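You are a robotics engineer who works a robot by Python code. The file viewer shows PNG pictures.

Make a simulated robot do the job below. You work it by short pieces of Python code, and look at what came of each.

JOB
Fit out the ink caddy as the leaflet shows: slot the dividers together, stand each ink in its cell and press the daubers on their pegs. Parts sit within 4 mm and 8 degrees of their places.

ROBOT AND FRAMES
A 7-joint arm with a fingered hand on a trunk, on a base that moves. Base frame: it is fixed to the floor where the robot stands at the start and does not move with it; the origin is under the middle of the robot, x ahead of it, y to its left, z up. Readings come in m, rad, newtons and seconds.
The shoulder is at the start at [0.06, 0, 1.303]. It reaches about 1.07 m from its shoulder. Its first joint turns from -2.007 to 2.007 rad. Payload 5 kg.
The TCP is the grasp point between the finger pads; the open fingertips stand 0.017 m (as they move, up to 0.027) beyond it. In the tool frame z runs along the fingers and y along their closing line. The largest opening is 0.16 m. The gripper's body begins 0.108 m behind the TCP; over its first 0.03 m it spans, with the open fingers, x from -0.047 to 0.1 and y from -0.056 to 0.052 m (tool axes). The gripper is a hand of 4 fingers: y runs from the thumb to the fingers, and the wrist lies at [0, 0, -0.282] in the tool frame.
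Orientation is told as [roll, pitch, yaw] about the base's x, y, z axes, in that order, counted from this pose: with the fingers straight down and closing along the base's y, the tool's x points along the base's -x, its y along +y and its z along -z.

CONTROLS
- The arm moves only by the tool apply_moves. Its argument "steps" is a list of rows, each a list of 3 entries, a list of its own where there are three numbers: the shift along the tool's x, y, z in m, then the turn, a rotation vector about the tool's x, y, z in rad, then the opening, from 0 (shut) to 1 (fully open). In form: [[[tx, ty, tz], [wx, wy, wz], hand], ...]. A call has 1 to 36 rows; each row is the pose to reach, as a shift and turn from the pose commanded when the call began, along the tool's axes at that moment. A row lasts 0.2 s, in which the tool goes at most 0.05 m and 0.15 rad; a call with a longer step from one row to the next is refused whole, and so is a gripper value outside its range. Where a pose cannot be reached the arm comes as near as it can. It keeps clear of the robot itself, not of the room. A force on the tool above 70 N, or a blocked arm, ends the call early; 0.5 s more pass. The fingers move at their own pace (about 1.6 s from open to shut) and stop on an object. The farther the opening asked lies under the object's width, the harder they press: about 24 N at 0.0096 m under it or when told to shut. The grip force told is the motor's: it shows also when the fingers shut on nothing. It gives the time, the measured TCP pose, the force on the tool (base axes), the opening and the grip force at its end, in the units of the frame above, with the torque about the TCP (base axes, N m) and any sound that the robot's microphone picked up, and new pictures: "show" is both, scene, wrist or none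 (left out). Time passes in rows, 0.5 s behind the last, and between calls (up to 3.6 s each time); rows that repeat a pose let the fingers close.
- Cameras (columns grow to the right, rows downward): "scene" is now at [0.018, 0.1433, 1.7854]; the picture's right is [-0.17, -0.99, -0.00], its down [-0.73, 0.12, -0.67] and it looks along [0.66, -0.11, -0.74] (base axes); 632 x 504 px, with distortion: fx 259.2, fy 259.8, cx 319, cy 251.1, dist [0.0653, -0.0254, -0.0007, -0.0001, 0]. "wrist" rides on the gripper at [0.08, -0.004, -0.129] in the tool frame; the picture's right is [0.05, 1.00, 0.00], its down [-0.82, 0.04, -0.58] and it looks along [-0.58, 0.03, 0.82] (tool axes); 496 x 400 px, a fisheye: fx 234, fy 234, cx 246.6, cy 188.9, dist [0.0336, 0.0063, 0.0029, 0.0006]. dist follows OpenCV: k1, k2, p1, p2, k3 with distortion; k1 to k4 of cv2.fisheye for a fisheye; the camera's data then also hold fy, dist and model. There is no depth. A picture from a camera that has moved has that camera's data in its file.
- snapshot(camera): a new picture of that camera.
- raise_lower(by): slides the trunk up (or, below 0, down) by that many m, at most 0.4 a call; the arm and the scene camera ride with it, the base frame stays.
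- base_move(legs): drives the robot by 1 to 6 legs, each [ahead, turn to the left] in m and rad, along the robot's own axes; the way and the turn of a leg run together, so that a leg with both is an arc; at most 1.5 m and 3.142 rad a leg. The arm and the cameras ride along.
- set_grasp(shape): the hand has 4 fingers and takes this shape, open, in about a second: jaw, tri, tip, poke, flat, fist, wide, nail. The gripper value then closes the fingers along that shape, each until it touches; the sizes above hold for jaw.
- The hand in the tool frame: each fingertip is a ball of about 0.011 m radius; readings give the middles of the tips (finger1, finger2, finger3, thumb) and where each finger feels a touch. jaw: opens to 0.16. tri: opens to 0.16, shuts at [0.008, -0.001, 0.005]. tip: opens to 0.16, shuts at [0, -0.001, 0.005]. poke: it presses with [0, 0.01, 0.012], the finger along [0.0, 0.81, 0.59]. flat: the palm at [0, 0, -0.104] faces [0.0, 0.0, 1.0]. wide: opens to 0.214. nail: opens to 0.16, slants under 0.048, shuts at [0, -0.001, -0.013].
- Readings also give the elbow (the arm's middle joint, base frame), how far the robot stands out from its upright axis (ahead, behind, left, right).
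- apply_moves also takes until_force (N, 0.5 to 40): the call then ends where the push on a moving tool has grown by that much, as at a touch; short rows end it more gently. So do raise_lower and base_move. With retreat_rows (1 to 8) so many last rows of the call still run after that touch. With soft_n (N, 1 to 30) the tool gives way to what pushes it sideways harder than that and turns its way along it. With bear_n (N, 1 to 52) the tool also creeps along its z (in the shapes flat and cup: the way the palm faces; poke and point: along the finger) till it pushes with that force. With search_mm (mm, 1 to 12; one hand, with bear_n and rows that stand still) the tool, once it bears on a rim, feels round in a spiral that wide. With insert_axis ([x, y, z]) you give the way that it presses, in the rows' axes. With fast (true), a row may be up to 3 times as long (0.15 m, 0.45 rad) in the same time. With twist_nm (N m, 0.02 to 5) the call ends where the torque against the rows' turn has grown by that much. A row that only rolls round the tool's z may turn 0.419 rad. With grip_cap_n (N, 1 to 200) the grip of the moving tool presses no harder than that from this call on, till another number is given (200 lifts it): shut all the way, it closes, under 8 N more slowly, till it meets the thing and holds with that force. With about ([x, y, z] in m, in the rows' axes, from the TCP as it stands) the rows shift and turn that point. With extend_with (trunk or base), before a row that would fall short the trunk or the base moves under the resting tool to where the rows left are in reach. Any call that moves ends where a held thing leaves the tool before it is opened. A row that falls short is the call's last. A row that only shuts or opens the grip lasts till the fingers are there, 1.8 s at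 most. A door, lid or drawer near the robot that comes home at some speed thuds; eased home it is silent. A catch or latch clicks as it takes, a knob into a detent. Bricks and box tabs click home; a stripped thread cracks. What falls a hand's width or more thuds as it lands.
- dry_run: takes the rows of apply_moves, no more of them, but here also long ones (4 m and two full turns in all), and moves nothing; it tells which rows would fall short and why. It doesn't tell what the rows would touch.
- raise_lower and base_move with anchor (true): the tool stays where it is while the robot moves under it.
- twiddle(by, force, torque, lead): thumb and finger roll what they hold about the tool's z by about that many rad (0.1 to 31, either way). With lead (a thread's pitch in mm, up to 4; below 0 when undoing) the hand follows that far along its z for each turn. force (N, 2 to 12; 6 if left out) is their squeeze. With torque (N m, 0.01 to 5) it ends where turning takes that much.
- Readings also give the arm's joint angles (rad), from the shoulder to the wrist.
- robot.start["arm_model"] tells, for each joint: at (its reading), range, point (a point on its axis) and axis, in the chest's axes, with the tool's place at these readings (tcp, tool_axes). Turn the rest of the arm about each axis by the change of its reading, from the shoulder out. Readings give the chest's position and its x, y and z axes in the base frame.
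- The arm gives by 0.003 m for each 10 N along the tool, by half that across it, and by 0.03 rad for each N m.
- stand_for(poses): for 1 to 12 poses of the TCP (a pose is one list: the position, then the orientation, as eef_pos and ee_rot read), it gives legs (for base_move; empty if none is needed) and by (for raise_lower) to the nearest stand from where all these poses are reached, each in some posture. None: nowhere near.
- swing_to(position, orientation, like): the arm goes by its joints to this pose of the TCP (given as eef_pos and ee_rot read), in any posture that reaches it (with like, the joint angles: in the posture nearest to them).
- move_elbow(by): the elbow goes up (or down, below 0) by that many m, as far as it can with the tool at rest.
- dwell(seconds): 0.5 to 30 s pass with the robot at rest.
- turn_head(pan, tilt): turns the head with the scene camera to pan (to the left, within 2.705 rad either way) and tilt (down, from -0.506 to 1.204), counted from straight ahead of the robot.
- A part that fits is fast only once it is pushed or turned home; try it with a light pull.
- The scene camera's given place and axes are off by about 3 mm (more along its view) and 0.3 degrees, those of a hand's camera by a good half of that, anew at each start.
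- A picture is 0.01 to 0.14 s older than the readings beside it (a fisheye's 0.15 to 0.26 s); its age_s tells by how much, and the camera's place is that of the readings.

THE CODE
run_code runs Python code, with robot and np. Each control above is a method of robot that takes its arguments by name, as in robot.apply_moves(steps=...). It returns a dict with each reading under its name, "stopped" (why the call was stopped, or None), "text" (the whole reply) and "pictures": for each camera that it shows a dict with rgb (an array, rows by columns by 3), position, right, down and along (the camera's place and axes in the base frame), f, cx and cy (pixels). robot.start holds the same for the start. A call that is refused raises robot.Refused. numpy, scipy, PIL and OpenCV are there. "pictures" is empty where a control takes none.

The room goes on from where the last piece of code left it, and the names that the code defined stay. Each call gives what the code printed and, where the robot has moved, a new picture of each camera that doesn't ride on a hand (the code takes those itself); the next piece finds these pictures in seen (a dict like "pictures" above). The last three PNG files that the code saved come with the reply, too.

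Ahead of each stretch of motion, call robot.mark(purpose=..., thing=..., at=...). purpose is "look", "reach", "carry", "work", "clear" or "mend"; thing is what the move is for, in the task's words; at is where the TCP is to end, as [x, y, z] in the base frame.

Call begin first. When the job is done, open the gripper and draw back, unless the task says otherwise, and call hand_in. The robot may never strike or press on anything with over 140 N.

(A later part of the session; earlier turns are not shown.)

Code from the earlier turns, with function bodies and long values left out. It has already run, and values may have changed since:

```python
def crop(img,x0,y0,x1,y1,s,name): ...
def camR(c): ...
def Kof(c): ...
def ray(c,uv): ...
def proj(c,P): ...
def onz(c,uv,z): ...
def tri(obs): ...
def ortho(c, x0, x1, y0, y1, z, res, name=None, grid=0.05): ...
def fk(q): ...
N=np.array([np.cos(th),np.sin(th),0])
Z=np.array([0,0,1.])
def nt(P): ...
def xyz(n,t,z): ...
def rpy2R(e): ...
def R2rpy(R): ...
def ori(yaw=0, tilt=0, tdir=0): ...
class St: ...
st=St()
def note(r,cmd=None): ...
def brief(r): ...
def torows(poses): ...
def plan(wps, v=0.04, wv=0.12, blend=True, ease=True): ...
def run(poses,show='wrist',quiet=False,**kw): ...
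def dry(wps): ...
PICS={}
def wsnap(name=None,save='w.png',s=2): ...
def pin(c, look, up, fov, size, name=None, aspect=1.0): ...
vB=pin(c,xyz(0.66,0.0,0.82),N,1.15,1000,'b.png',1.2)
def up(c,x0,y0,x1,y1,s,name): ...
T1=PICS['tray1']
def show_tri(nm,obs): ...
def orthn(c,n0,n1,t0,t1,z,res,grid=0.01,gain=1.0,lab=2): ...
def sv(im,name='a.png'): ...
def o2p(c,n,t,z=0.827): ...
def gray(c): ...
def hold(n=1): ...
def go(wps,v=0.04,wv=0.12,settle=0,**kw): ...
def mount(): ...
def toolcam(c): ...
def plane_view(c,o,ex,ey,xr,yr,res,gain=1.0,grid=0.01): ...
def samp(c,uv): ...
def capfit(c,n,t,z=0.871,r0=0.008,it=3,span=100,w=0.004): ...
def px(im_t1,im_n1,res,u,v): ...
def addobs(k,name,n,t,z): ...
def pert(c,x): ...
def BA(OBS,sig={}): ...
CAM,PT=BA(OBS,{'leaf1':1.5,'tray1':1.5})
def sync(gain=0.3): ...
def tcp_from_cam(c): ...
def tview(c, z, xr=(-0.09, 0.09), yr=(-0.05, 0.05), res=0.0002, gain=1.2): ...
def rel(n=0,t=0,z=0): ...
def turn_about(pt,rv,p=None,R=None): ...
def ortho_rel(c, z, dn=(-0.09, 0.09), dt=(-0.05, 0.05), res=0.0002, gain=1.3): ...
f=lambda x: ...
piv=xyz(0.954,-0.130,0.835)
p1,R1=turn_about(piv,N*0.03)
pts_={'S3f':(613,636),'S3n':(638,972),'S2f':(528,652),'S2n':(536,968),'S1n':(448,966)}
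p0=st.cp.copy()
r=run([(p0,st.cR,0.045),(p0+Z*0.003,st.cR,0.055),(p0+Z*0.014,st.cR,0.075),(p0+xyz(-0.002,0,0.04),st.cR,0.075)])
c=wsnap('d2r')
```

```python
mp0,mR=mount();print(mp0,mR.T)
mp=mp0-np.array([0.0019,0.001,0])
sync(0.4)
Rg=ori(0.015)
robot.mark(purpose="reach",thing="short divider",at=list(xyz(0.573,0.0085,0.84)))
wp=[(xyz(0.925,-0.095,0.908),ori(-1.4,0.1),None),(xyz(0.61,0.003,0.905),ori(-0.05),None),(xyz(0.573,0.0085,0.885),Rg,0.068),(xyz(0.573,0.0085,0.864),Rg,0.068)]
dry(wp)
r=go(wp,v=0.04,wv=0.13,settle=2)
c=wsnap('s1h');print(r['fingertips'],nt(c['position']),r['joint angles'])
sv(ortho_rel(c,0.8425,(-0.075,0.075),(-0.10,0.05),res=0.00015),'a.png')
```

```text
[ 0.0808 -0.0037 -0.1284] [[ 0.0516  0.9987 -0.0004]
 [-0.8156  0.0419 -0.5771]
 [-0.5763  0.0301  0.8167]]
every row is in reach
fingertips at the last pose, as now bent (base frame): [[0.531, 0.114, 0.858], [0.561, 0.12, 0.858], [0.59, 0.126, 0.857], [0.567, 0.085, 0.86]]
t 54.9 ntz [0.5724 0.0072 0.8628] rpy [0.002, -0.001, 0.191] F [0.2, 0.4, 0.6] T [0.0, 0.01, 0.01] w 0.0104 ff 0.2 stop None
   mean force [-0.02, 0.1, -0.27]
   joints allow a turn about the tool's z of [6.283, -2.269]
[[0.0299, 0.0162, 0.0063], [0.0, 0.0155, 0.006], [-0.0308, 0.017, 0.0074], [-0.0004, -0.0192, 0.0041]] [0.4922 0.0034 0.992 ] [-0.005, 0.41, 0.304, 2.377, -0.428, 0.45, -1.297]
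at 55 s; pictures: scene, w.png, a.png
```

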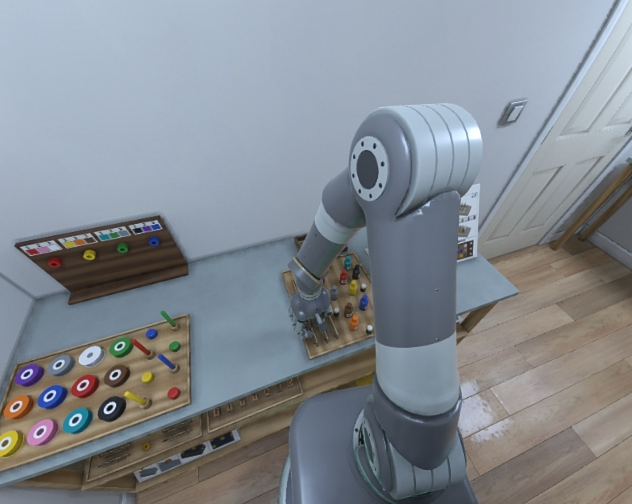

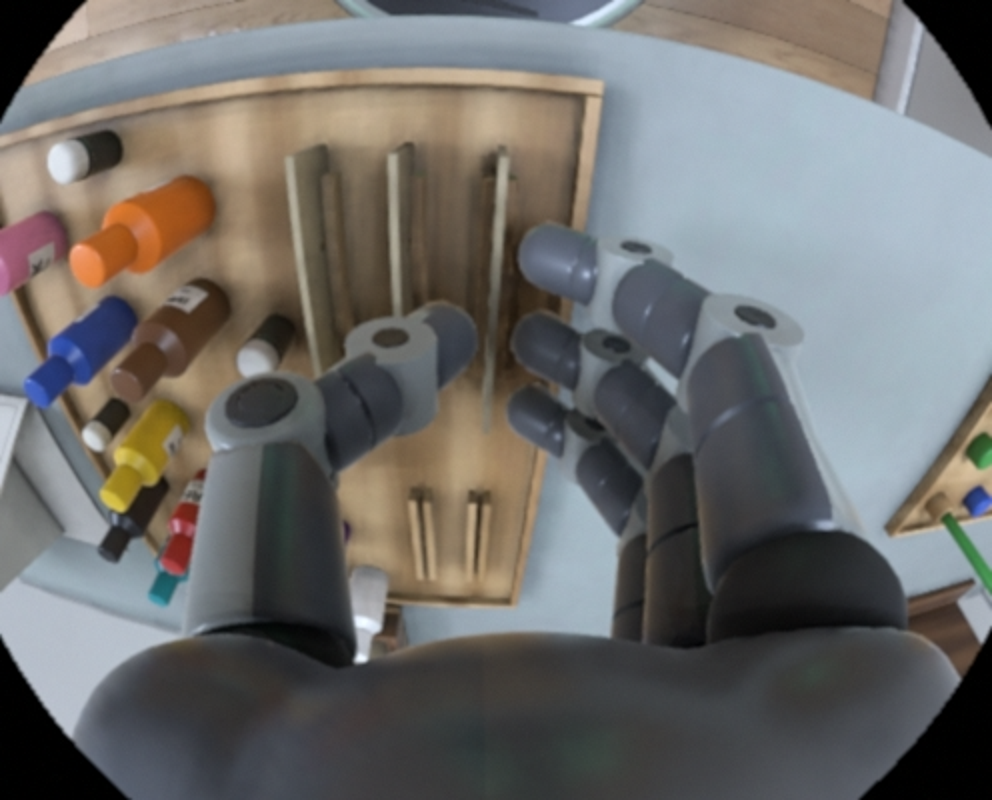

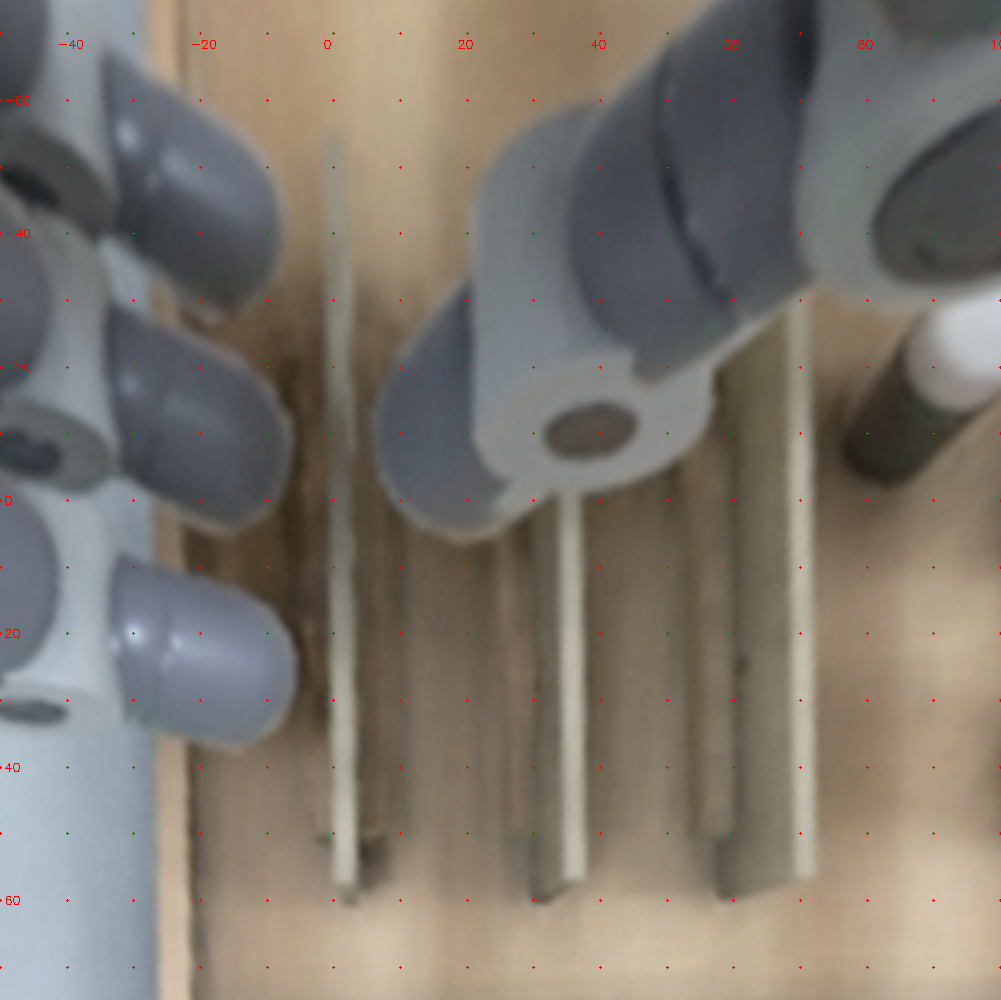

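```python
def grab_plate(dn,dt,dyaw,dz,back=0.0,cap=12,dest=None):
    p1,R1=turn_about(st.cp,Z*dyaw)
    r=go([(p1+xyz(dn,dt,-0.006),R1,None),(p1+xyz(dn,dt,dz),R1,None)],v=0.008,until_force=2.5)
    if r['stopped']: return r
    p0=st.cp+xyz(0,back,0)
    r=run([(p0,st.cR,0.02),(p0,st.cR,0.0),(p0,st.cR,0.0)],grip_cap_n=cap)
    if sum(t is not None for t in r.get('touch',[]))<3: return r
    robot.mark(purpose="carry",thing="short divider",at=list(dest))
    return run([(p0+Z*h,st.cR,0.0) for h in (0.004,0.013,0.03)])
r=grab_plate(-0.0008,0.0014,-0.006,-0.0238,back=-0.0016,dest=xyz(0.9353,-0.1683,0.843))
c=wsnap('s1l');print(r['fingertips'])
sv(np.hstack([tview(c,-0.0015,xr=(-0.07,0.07),yr=(-0.015,0.015),res=0.00013),tview(c,0.033,xr=(-0.07,0.07),yr=(-0.015,0.015),res=0.00013)]),'a.png')
```

```text
t 56.5 ntz [0.572  0.0071 0.84  ] rpy [0.002, 0.001, 0.179] F [-0.2, 0.4, 0.2] T [0.02, 0.02, 0.01] w 0.0104 ff 0.0 stop None
   joints allow a turn about the tool's z of [5.934, -2.269]
t 58.1 ntz [0.5726 0.0078 0.8403] rpy [0.002, -0.001, 0.181] F [0.2, 0.4, 0.2] T [0.03, -0.01, 0.05] w 0.0017 ff 12.3 stop None
   mean force [-0.1, 0.74, 0.72]
   touch [[0.0297, 0.0009, 0.0064], [0.0, 0.0002, 0.0053], [-0.0297, 0.0015, 0.0054], [-0.0001, -0.0013, 0.0037]]
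   joints allow a turn about the tool's z of [5.934, -2.269]
t 59.2 ntz [0.5732 0.0075 0.8693] rpy [0.002, -0.001, 0.179] F [0.8, 0.6, 0.4] T [0.0, 0.0, -0.05] w 0.001 ff 11.5 stop None
   touch [[0.0301, 0.0022, 0.0049], [0.0004, 0.0007, 0.0051], [-0.0306, 0.0013, 0.005], [-0.0001, -0.0018, 0.0036]]
   joints allow a turn about the tool's z of [6.283, -2.269]
[[0.0305, 0.01, 0.0061], [0.0002, 0.0098, 0.006], [-0.0295, 0.0096, 0.005], [-0.0004, -0.0119, 0.0032]]
at 59 s; pictures: scene, w.png, a.png
```

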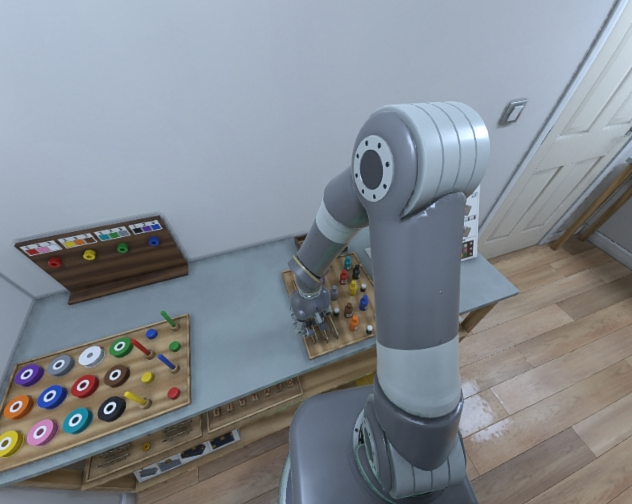

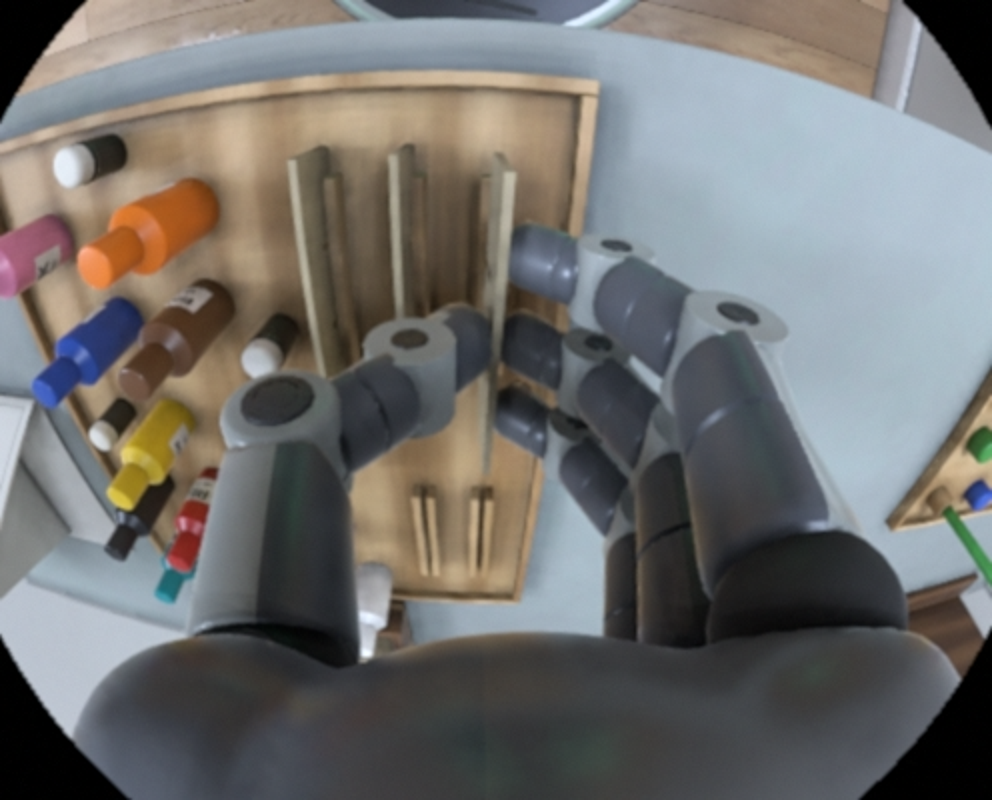

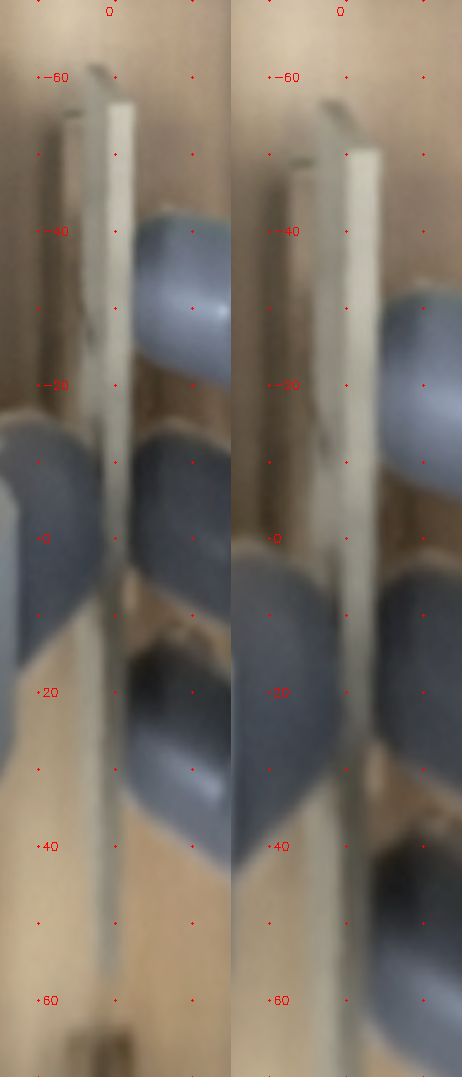

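```python
sync(0.3)
HP=np.pi/2
CN,CTt,CY=0.9353,-0.132,0.008
def cpt(u,v,z):
    # u to the left, v to the back, in the caddy's frame
    return xyz(CN+v*np.cos(CY)-u*np.sin(CY),CTt+u*np.cos(CY)+v*np.sin(CY),z)
Rs=ori(0.021,0.10,HP)
wp=[(xyz(0.585,0.004,0.908),None,None),(xyz(0.63,-0.02,0.925),ori(0.015,0.02,HP),None),(cpt(-0.028,-0.03,0.92),Rs,None),(cpt(-0.0363,0,0.903),Rs,None),(cpt(-0.0363,0,0.882),Rs,None)]
dry(wp)
r=go(wp,v=0.036,wv=0.125,settle=2)
c=wsnap('s1c');print(r['joint angles'],nt(c['position']))
sv(np.hstack([orthn(c,0.865,1.025,-0.215,-0.115,z_,0.00015,gain=1.4) for z_ in (0.8455,0.8325)]),'a.png')
```

```text
every row is in reach
fingertips at the last pose, as now bent (base frame): [[0.92, -0.003, 0.877], [0.949, 0.003, 0.877], [0.979, 0.008, 0.877], [0.953, -0.019, 0.878]]
t 62.5 ntz [ 0.9351 -0.1661  0.8805] rpy [0.104, -0.003, 0.193] F [0.0, -0.3, -0.5] T [0.01, -0.02, -0.02] w 0.0013 ff 11.8 stop None
   mean force [0.01, 0.58, 0.12]
   touch [[0.0311, 0.002, 0.0051], [0.0008, 0.0008, 0.0043], [-0.03, 0.001, 0.0046], [0.0004, -0.0014, 0.0039]]
   joints allow a turn about the tool's z of [5.76, -0.873]
[0.176, 1.141, 0.302, 0.866, -0.581, 1.396, -2.129] [ 0.8552 -0.1857  1.0084]
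at 63 s; pictures: scene, w.png, a.png
```

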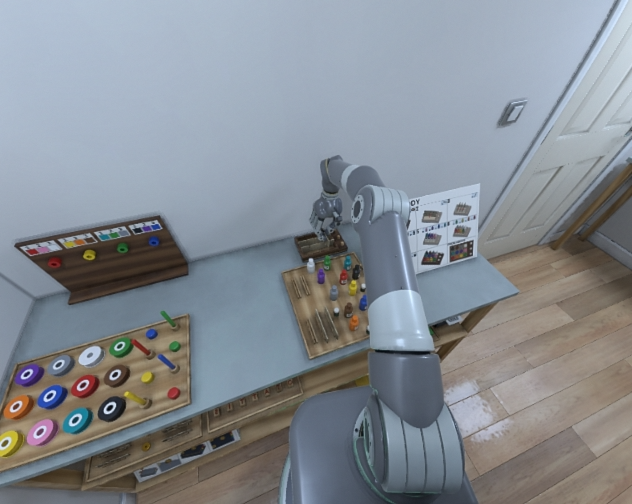

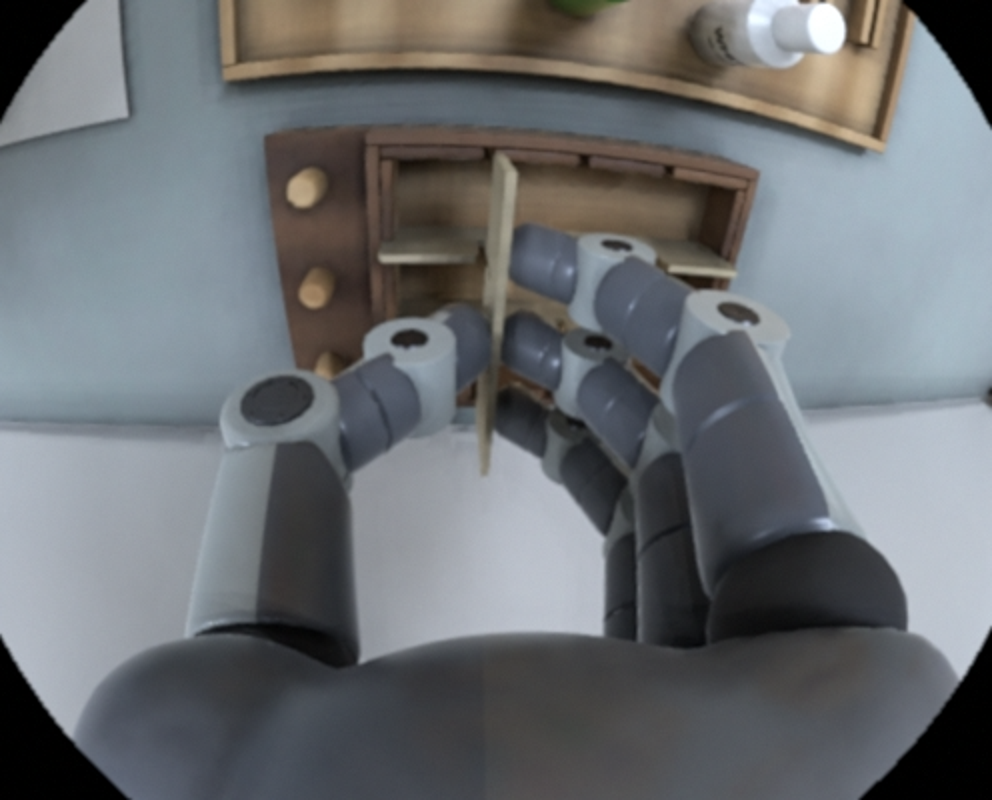

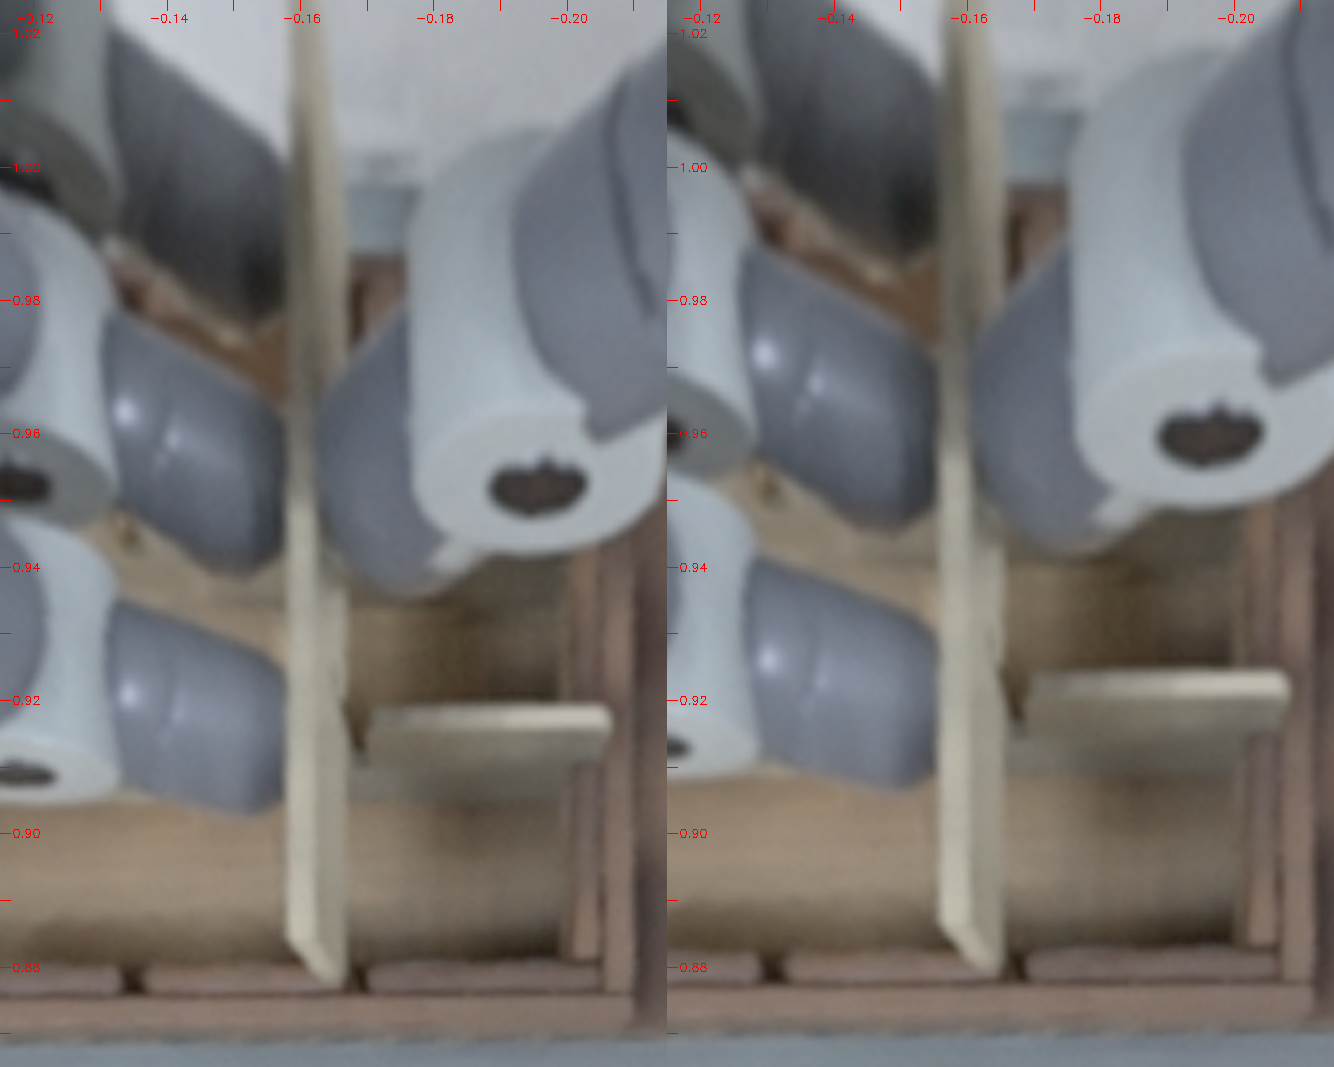

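```python
p1=st.cp+xyz(0.0017,-0.0016,0)
r=go([(p1-Z*0.002,None,None),(p1-Z*0.0125,None,None)],v=0.005,settle=2,until_force=2.5)
c=wsnap('s1c2');print(nt(c['position']))
sv(np.hstack([orthn(c,0.865,1.025,-0.215,-0.115,z_,0.00015,gain=1.4) for z_ in (0.8455,0.8325)]),'a.png')
```

```text
t 63.9 ntz [ 0.9378 -0.1684  0.8703] rpy [0.104, -0.005, 0.193] F [0.1, -0.8, 0.0] T [-0.01, 0.04, 0.02] w 0.0014 ff 12.1 stop None
   mean force [-0.31, -0.56, 0.05]
   touch [[0.0309, 0.0022, 0.0051], [0.0008, 0.001, 0.0052], [-0.0301, 0.0, 0.0052], [-0.0002, -0.0018, 0.0037]]
   joints allow a turn about the tool's z of [5.76, -0.873]
[ 0.8565 -0.1877  0.9967]
at 64 s; pictures: scene, w.png, a.png
```

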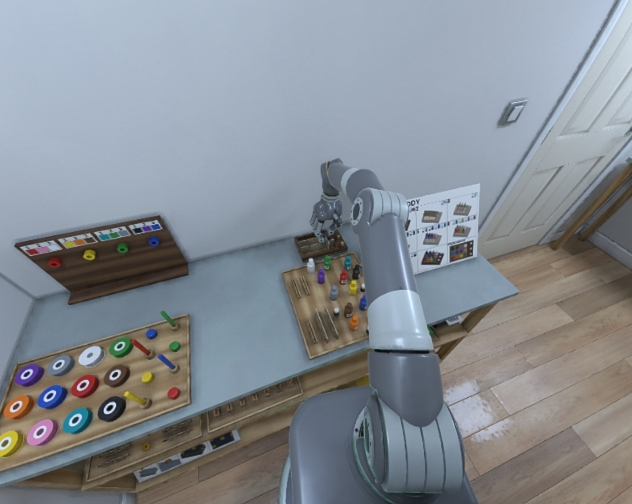

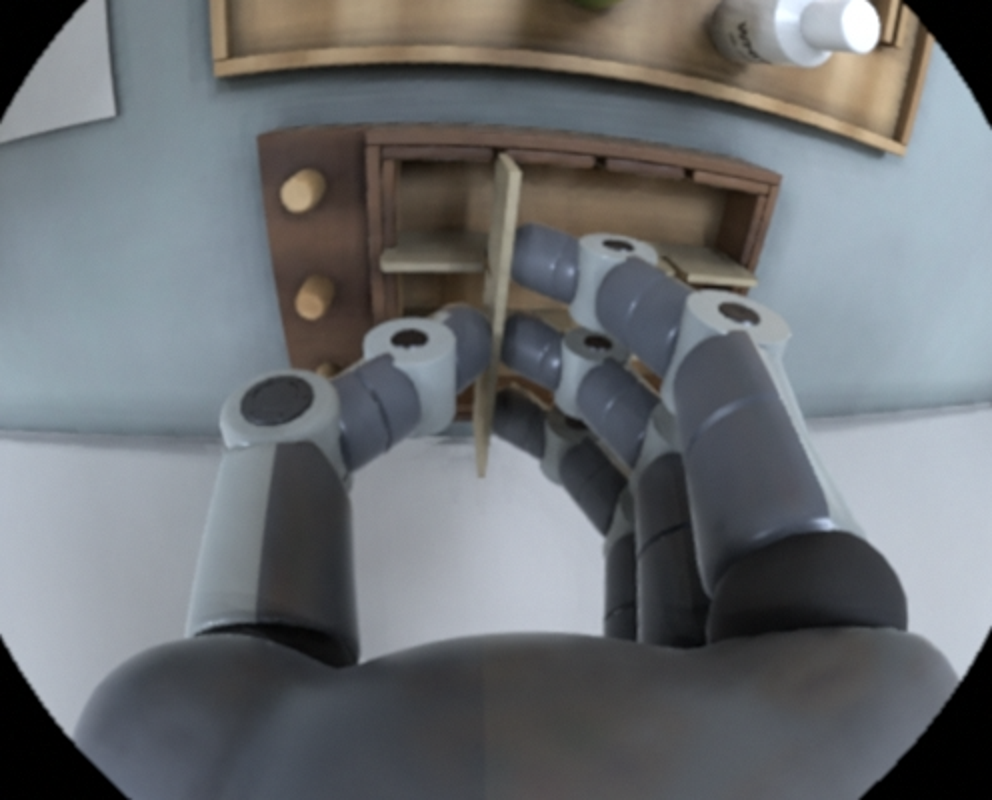

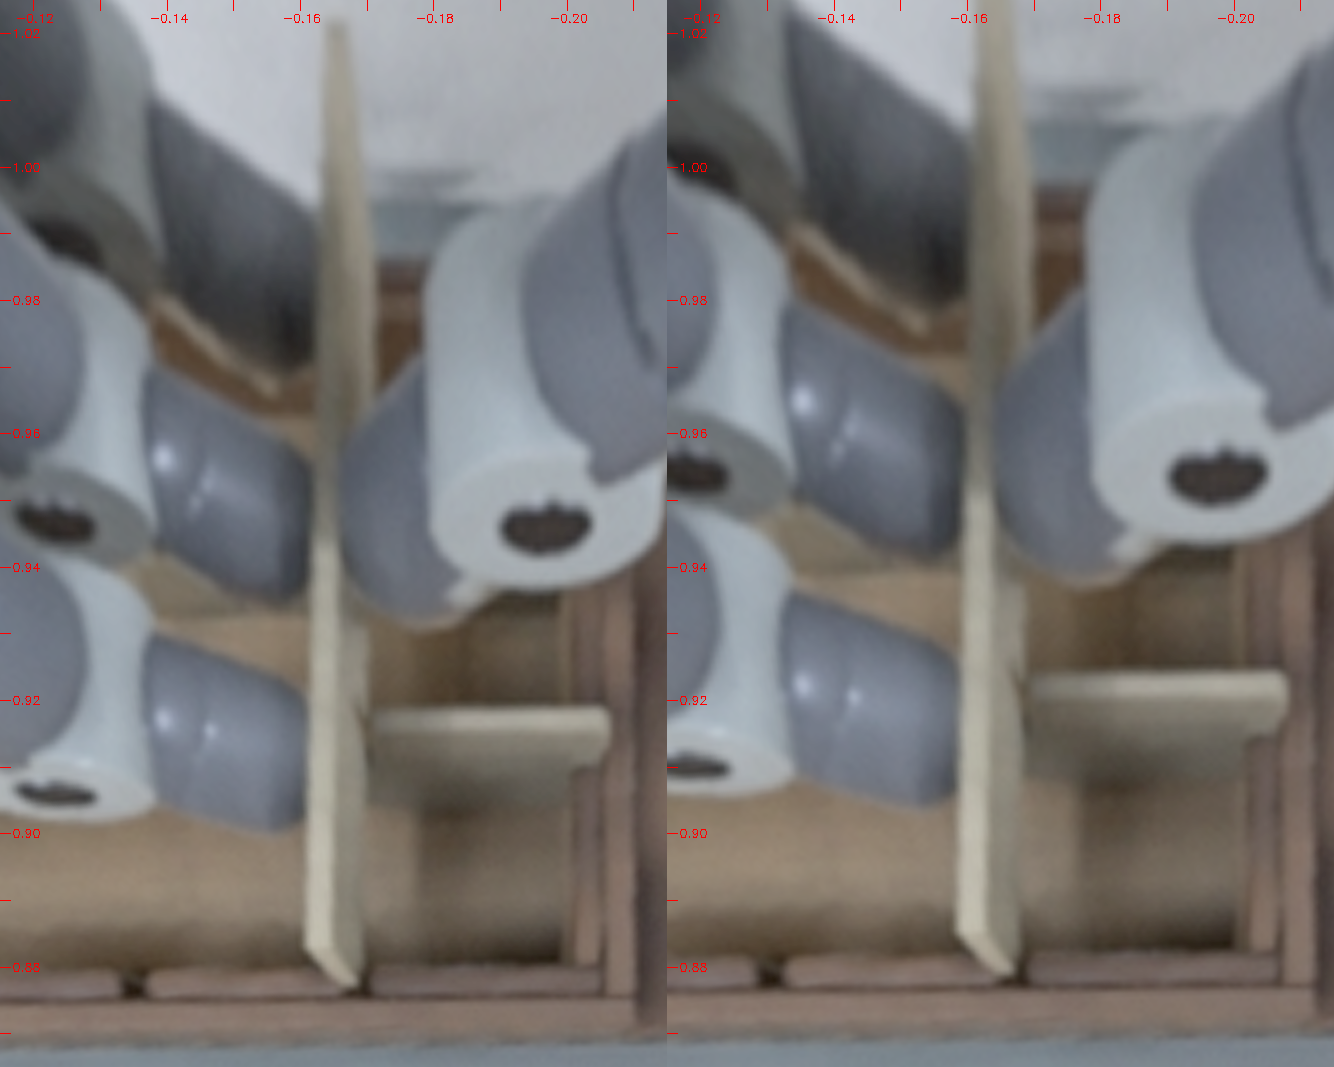

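```python
piv=st.cp+xyz(-0.057,0,0)
p1,R1=turn_about(piv,Z*0.022)
r=run([(p1,R1,0.0)]*3)
c=wsnap('s1c3');print(nt(c['position']))
sv(np.hstack([orthn(c,0.865,1.025,-0.215,-0.115,0.8325,0.00015,gain=1.4),tview(c,-0.0015,xr=(-0.075,0.085),yr=(-0.015,0.015),res=0.00015)[:1067],tview(PICS['s1c2'],-0.0015,xr=(-0.075,0.085),yr=(-0.015,0.015),res=0.00015)[:1067],tview(PICS['s1c'],-0.0015,xr=(-0.075,0.085),yr=(-0.015,0.015),res=0.00015)[:1067]]),'a.png')
```

```text
t 64.6 ntz [ 0.937  -0.1678  0.869 ] rpy [0.104, -0.002, 0.216] F [-0.2, -0.2, -0.2] T [-0.02, 0.03, 0.03] w 0.001 ff 11.7 stop None
   mean force [-0.15, -0.59, -0.11]
   touch [[0.0303, 0.0024, 0.0056], [0.0007, 0.0013, 0.0042], [-0.0294, -0.0004, 0.0044], [-0.0005, -0.0022, 0.0031]]
   joints allow a turn about the tool's z of [5.76, -0.873]
[ 0.858  -0.1881  0.9975]
at 65 s; pictures: scene, w.png, a.png
```

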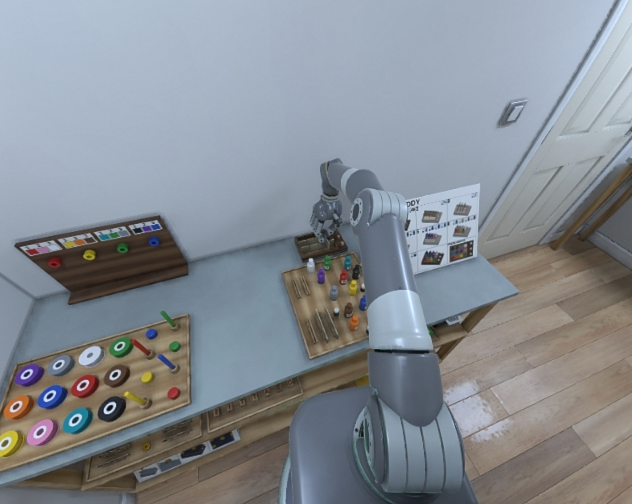

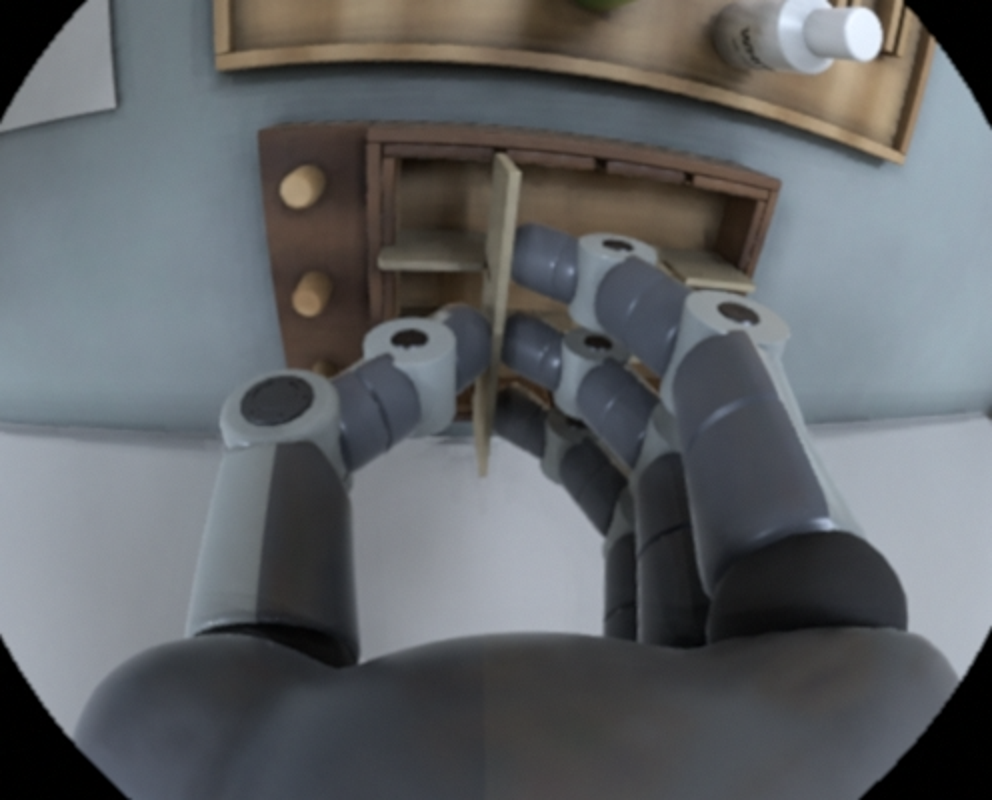

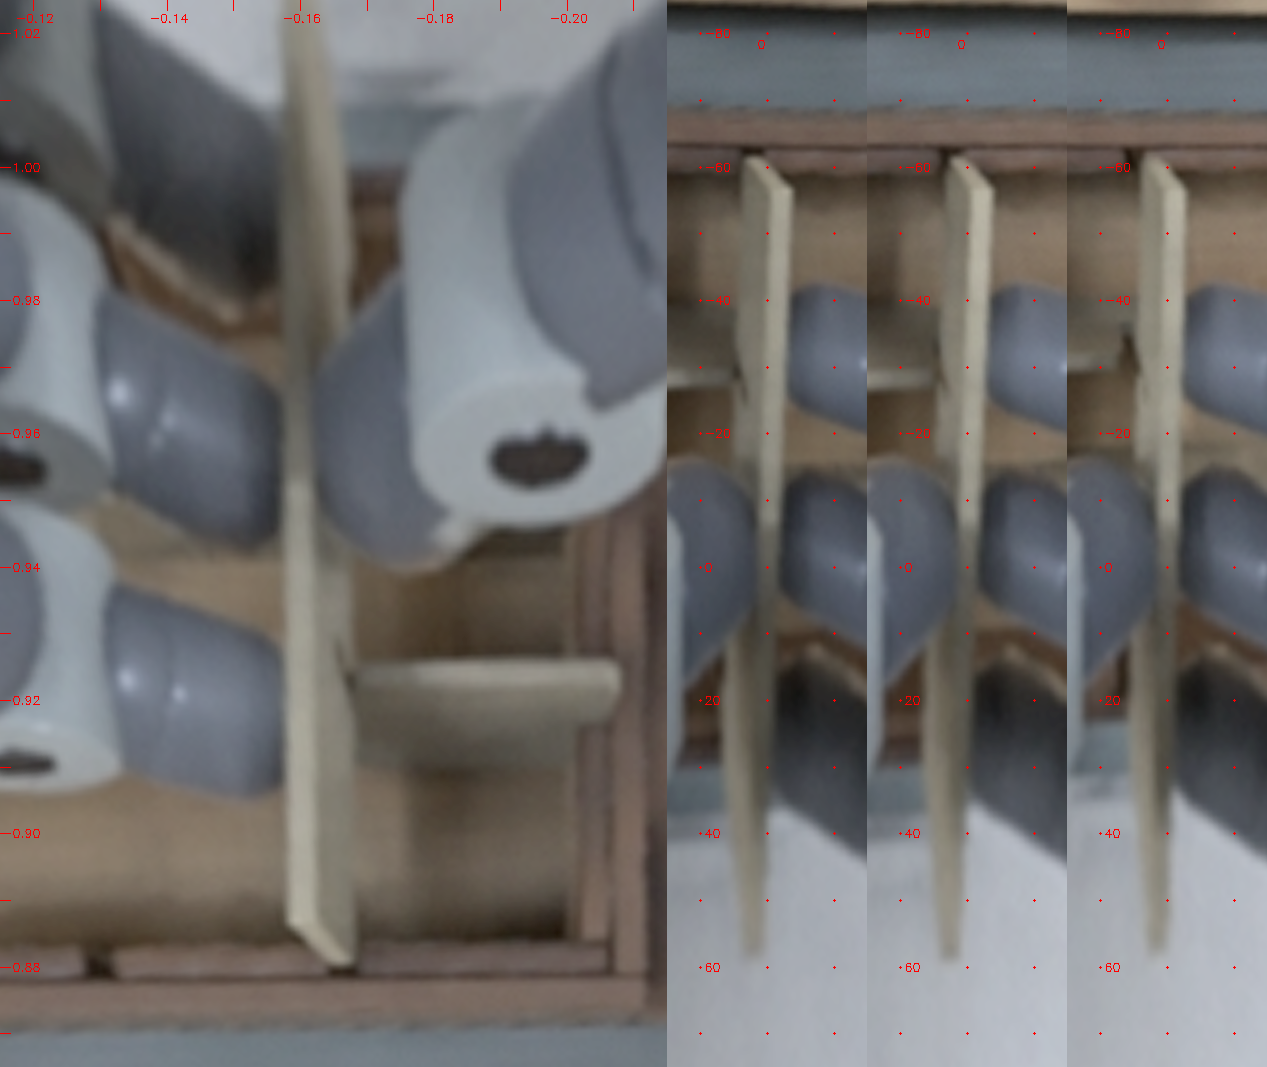

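```python
robot.mark(purpose="work",thing="short divider",at=list(cpt(-0.0363,0,0.843)))
p1=st.cp+xyz(-0.0009,0.0005,0)
r=run([(p1,st.cR,0.0)]+[(p1-Z*h,st.cR,0.0) for h in (0.001,0.003,0.005,0.0075,0.010,0.013,0.016,0.019,0.022,0.025,0.028,0.030)],until_force=4.0)
c=wsnap('s1i');print(nt(c['position']))
sv(np.hstack([orthn(c,0.865,1.025,-0.215,-0.115,0.8455,0.00015,gain=1.4),tview(c,-0.0015,xr=(-0.075,0.085),yr=(-0.015,0.015),res=0.00015)[:1067]]),'a.png')
```

```text
t 66.5 ntz [ 0.9375 -0.1679  0.8613] rpy [0.104, -0.004, 0.216] F [-0.6, 0.2, -0.1] T [-0.01, 0.0, 0.0] w 0.0009 ff 11.7 stop stopped in row 7: the force on the tool changed by as much as was asked; the commanded pose now lies on the row's line, as far along as the tool got
   touch [[0.0316, 0.0023, 0.0051], [0.0007, 0.0003, 0.005], [-0.0301, -0.0002, 0.0058], [0.0002, -0.0022, 0.0038]]
   joints allow a turn about the tool's z of [5.76, -0.873]
   stopped in row 7 the force on the tool changed by as much as was asked; the commanded pose now lies on the row's line, as far along as the tool got
[ 0.8572 -0.1888  0.9892]
at 67 s; pictures: scene, w.png, a.png
```

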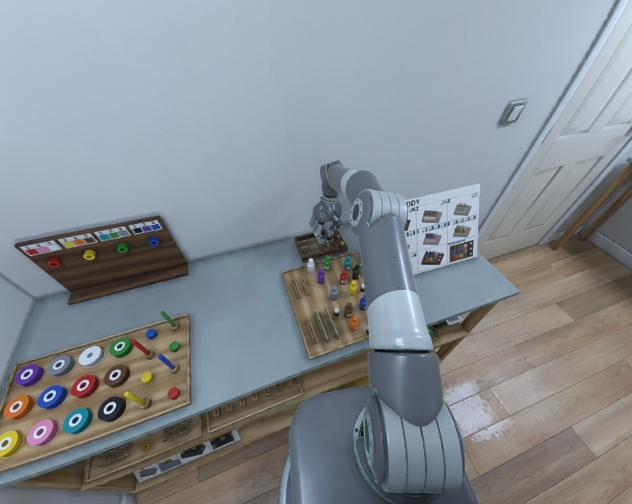

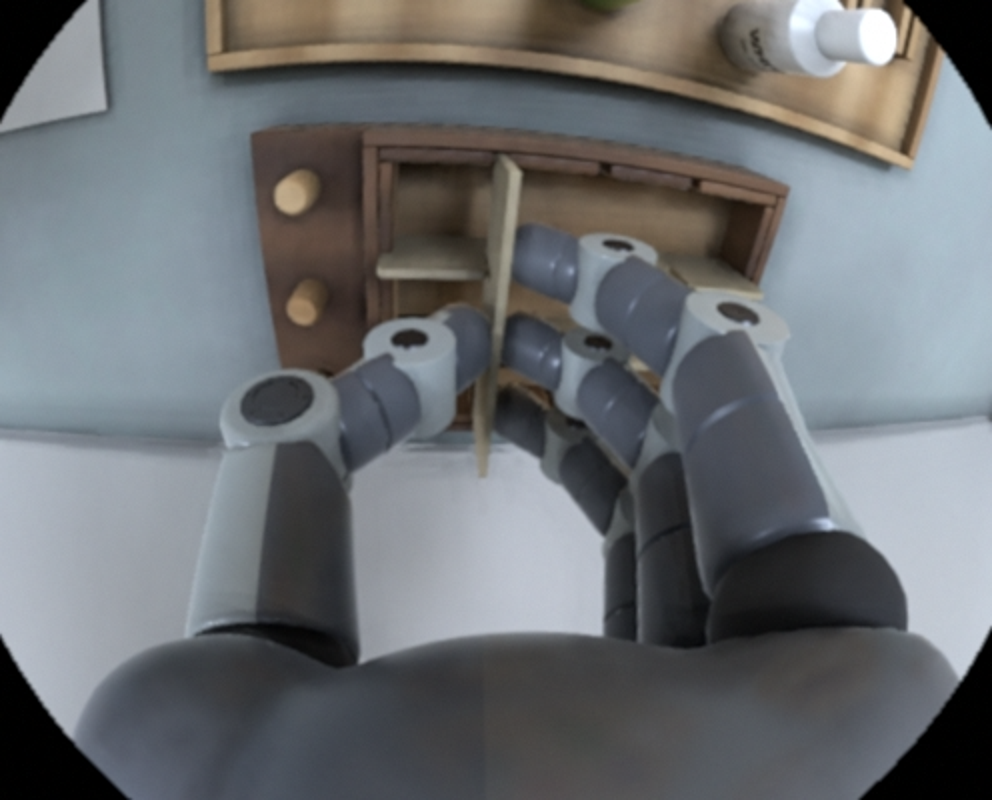

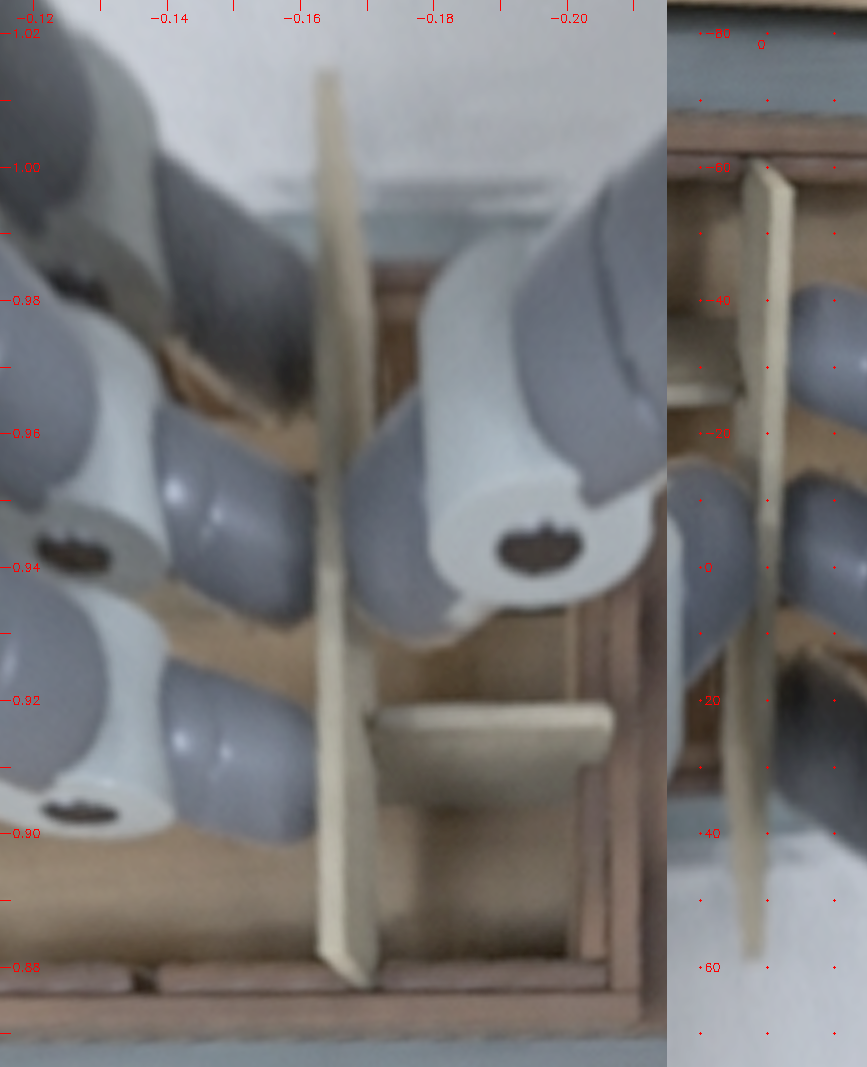

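```python
p1=st.cp+xyz(0.0003,0,0)
r=run([(p1-Z*h,st.cR,0.0) for h in (0.001,0.002,0.003,0.004,0.005,0.0065,0.008,0.010,0.012,0.014,0.016,0.018,0.020,0.022)],until_force=9.0)
c=wsnap('s1i2');print(nt(c['position']))
sv(np.hstack([orthn(c,0.865,1.025,-0.215,-0.115,0.8455,0.00015,gain=1.4),tview(c,-0.0015,xr=(-0.075,0.085),yr=(-0.015,0.015),res=0.00015)[:1067]]),'a.png')
```

```text
t 69.6 ntz [ 0.9378 -0.1679  0.8435] rpy [0.104, -0.004, 0.214] F [-0.5, -0.4, 4.7] T [0.03, -0.01, 0.0] w 0.0008 ff 12.0 stop None
   touch [[0.0314, 0.0022, 0.0055], [-0.0001, 0.0011, 0.0051], [-0.0295, -0.0003, 0.0053], [0.0007, -0.0016, 0.0044]]
   joints allow a turn about the tool's z of [5.585, -0.873]
[ 0.8564 -0.1887  0.9698]
at 70 s; pictures: scene, w.png, a.png
```

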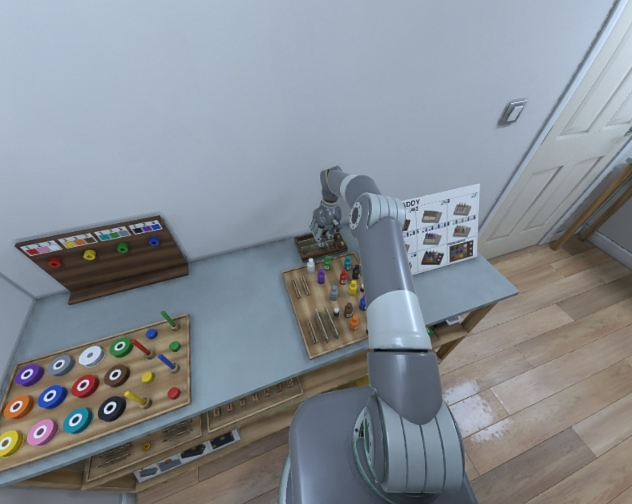

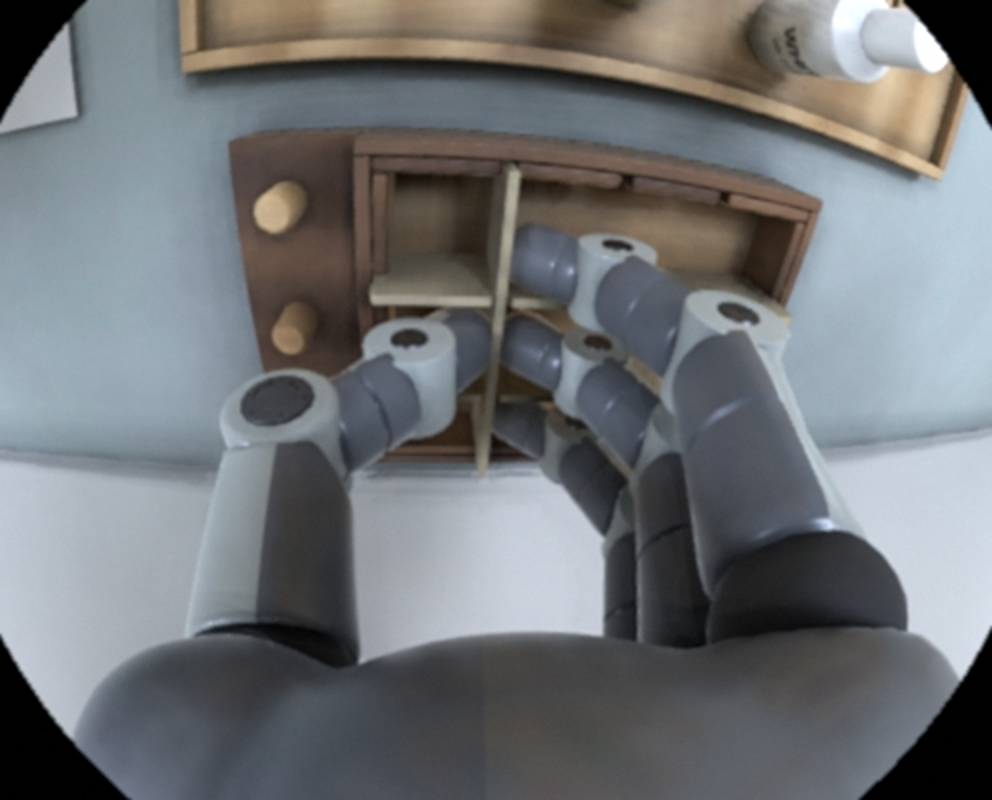

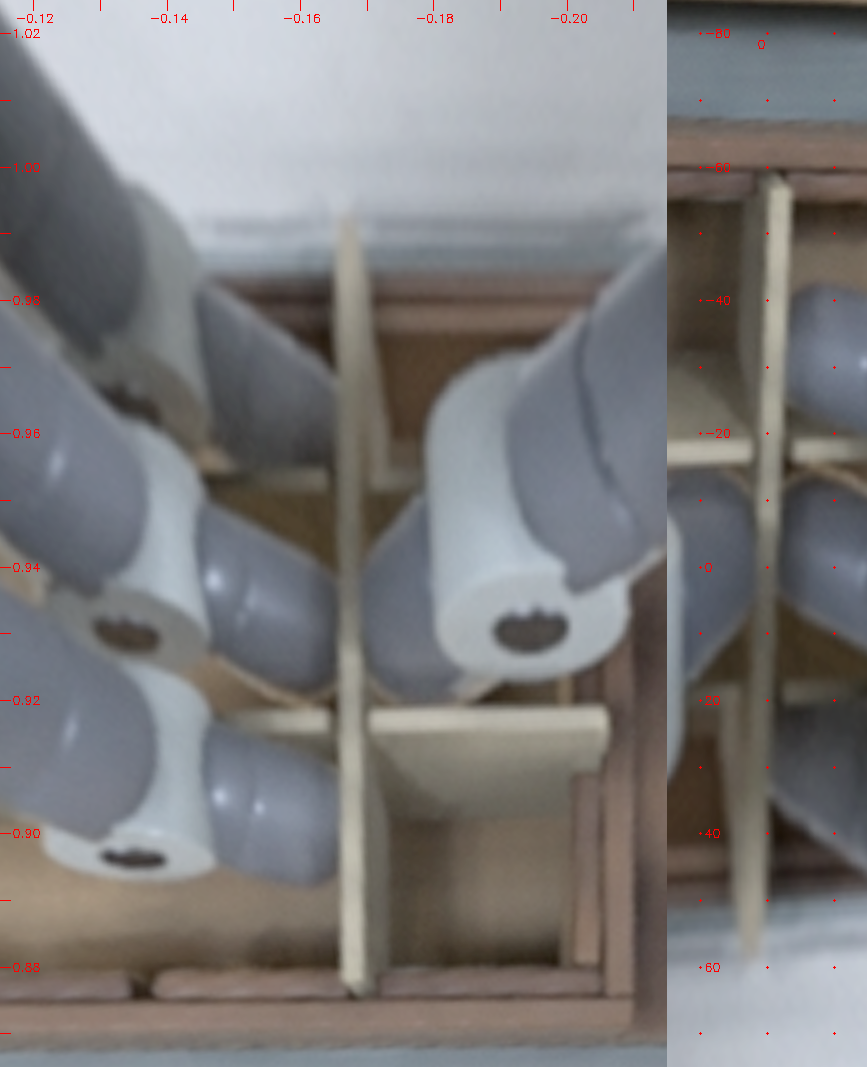

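```python
p1=st.cp.copy()
r=run([(p1-Z*h,st.cR,0.0) for h in (0.001,0.002,0.003,0.004)],until_force=5.0)
c=wsnap('s1i3');print(nt(c['position']),nt(p1))
sv(np.hstack([tview(PICS[k],-0.0015,xr=(-0.075,0.085),yr=(-0.035,0.035),res=0.00015) for k in('s1i2','s1i3')]),'a.png')
```

```text
t 71.2 ntz [ 0.9378 -0.1678  0.8436] rpy [0.104, -0.004, 0.214] F [-1.4, -1.2, 2.9] T [-0.02, 0.0, 0.01] w 0.0008 ff 11.8 stop stopped in row 4: the force on the tool changed by as much as was asked; the commanded pose now lies on the row's line, as far along as the tool got
   touch [[0.0305, 0.0029, 0.0048], [0.0007, 0.0018, 0.0054], [-0.0305, -0.0005, 0.0062], [0.0001, -0.0019, 0.0042]]
   joints allow a turn about the tool's z of [5.585, -0.873]
   stopped in row 4 the force on the tool changed by as much as was asked; the commanded pose now lies on the row's line, as far along as the tool got
[ 0.8566 -0.1887  0.97  ] [ 0.9378 -0.1679  0.8393]
at 71 s; pictures: scene, w.png, a.png
```

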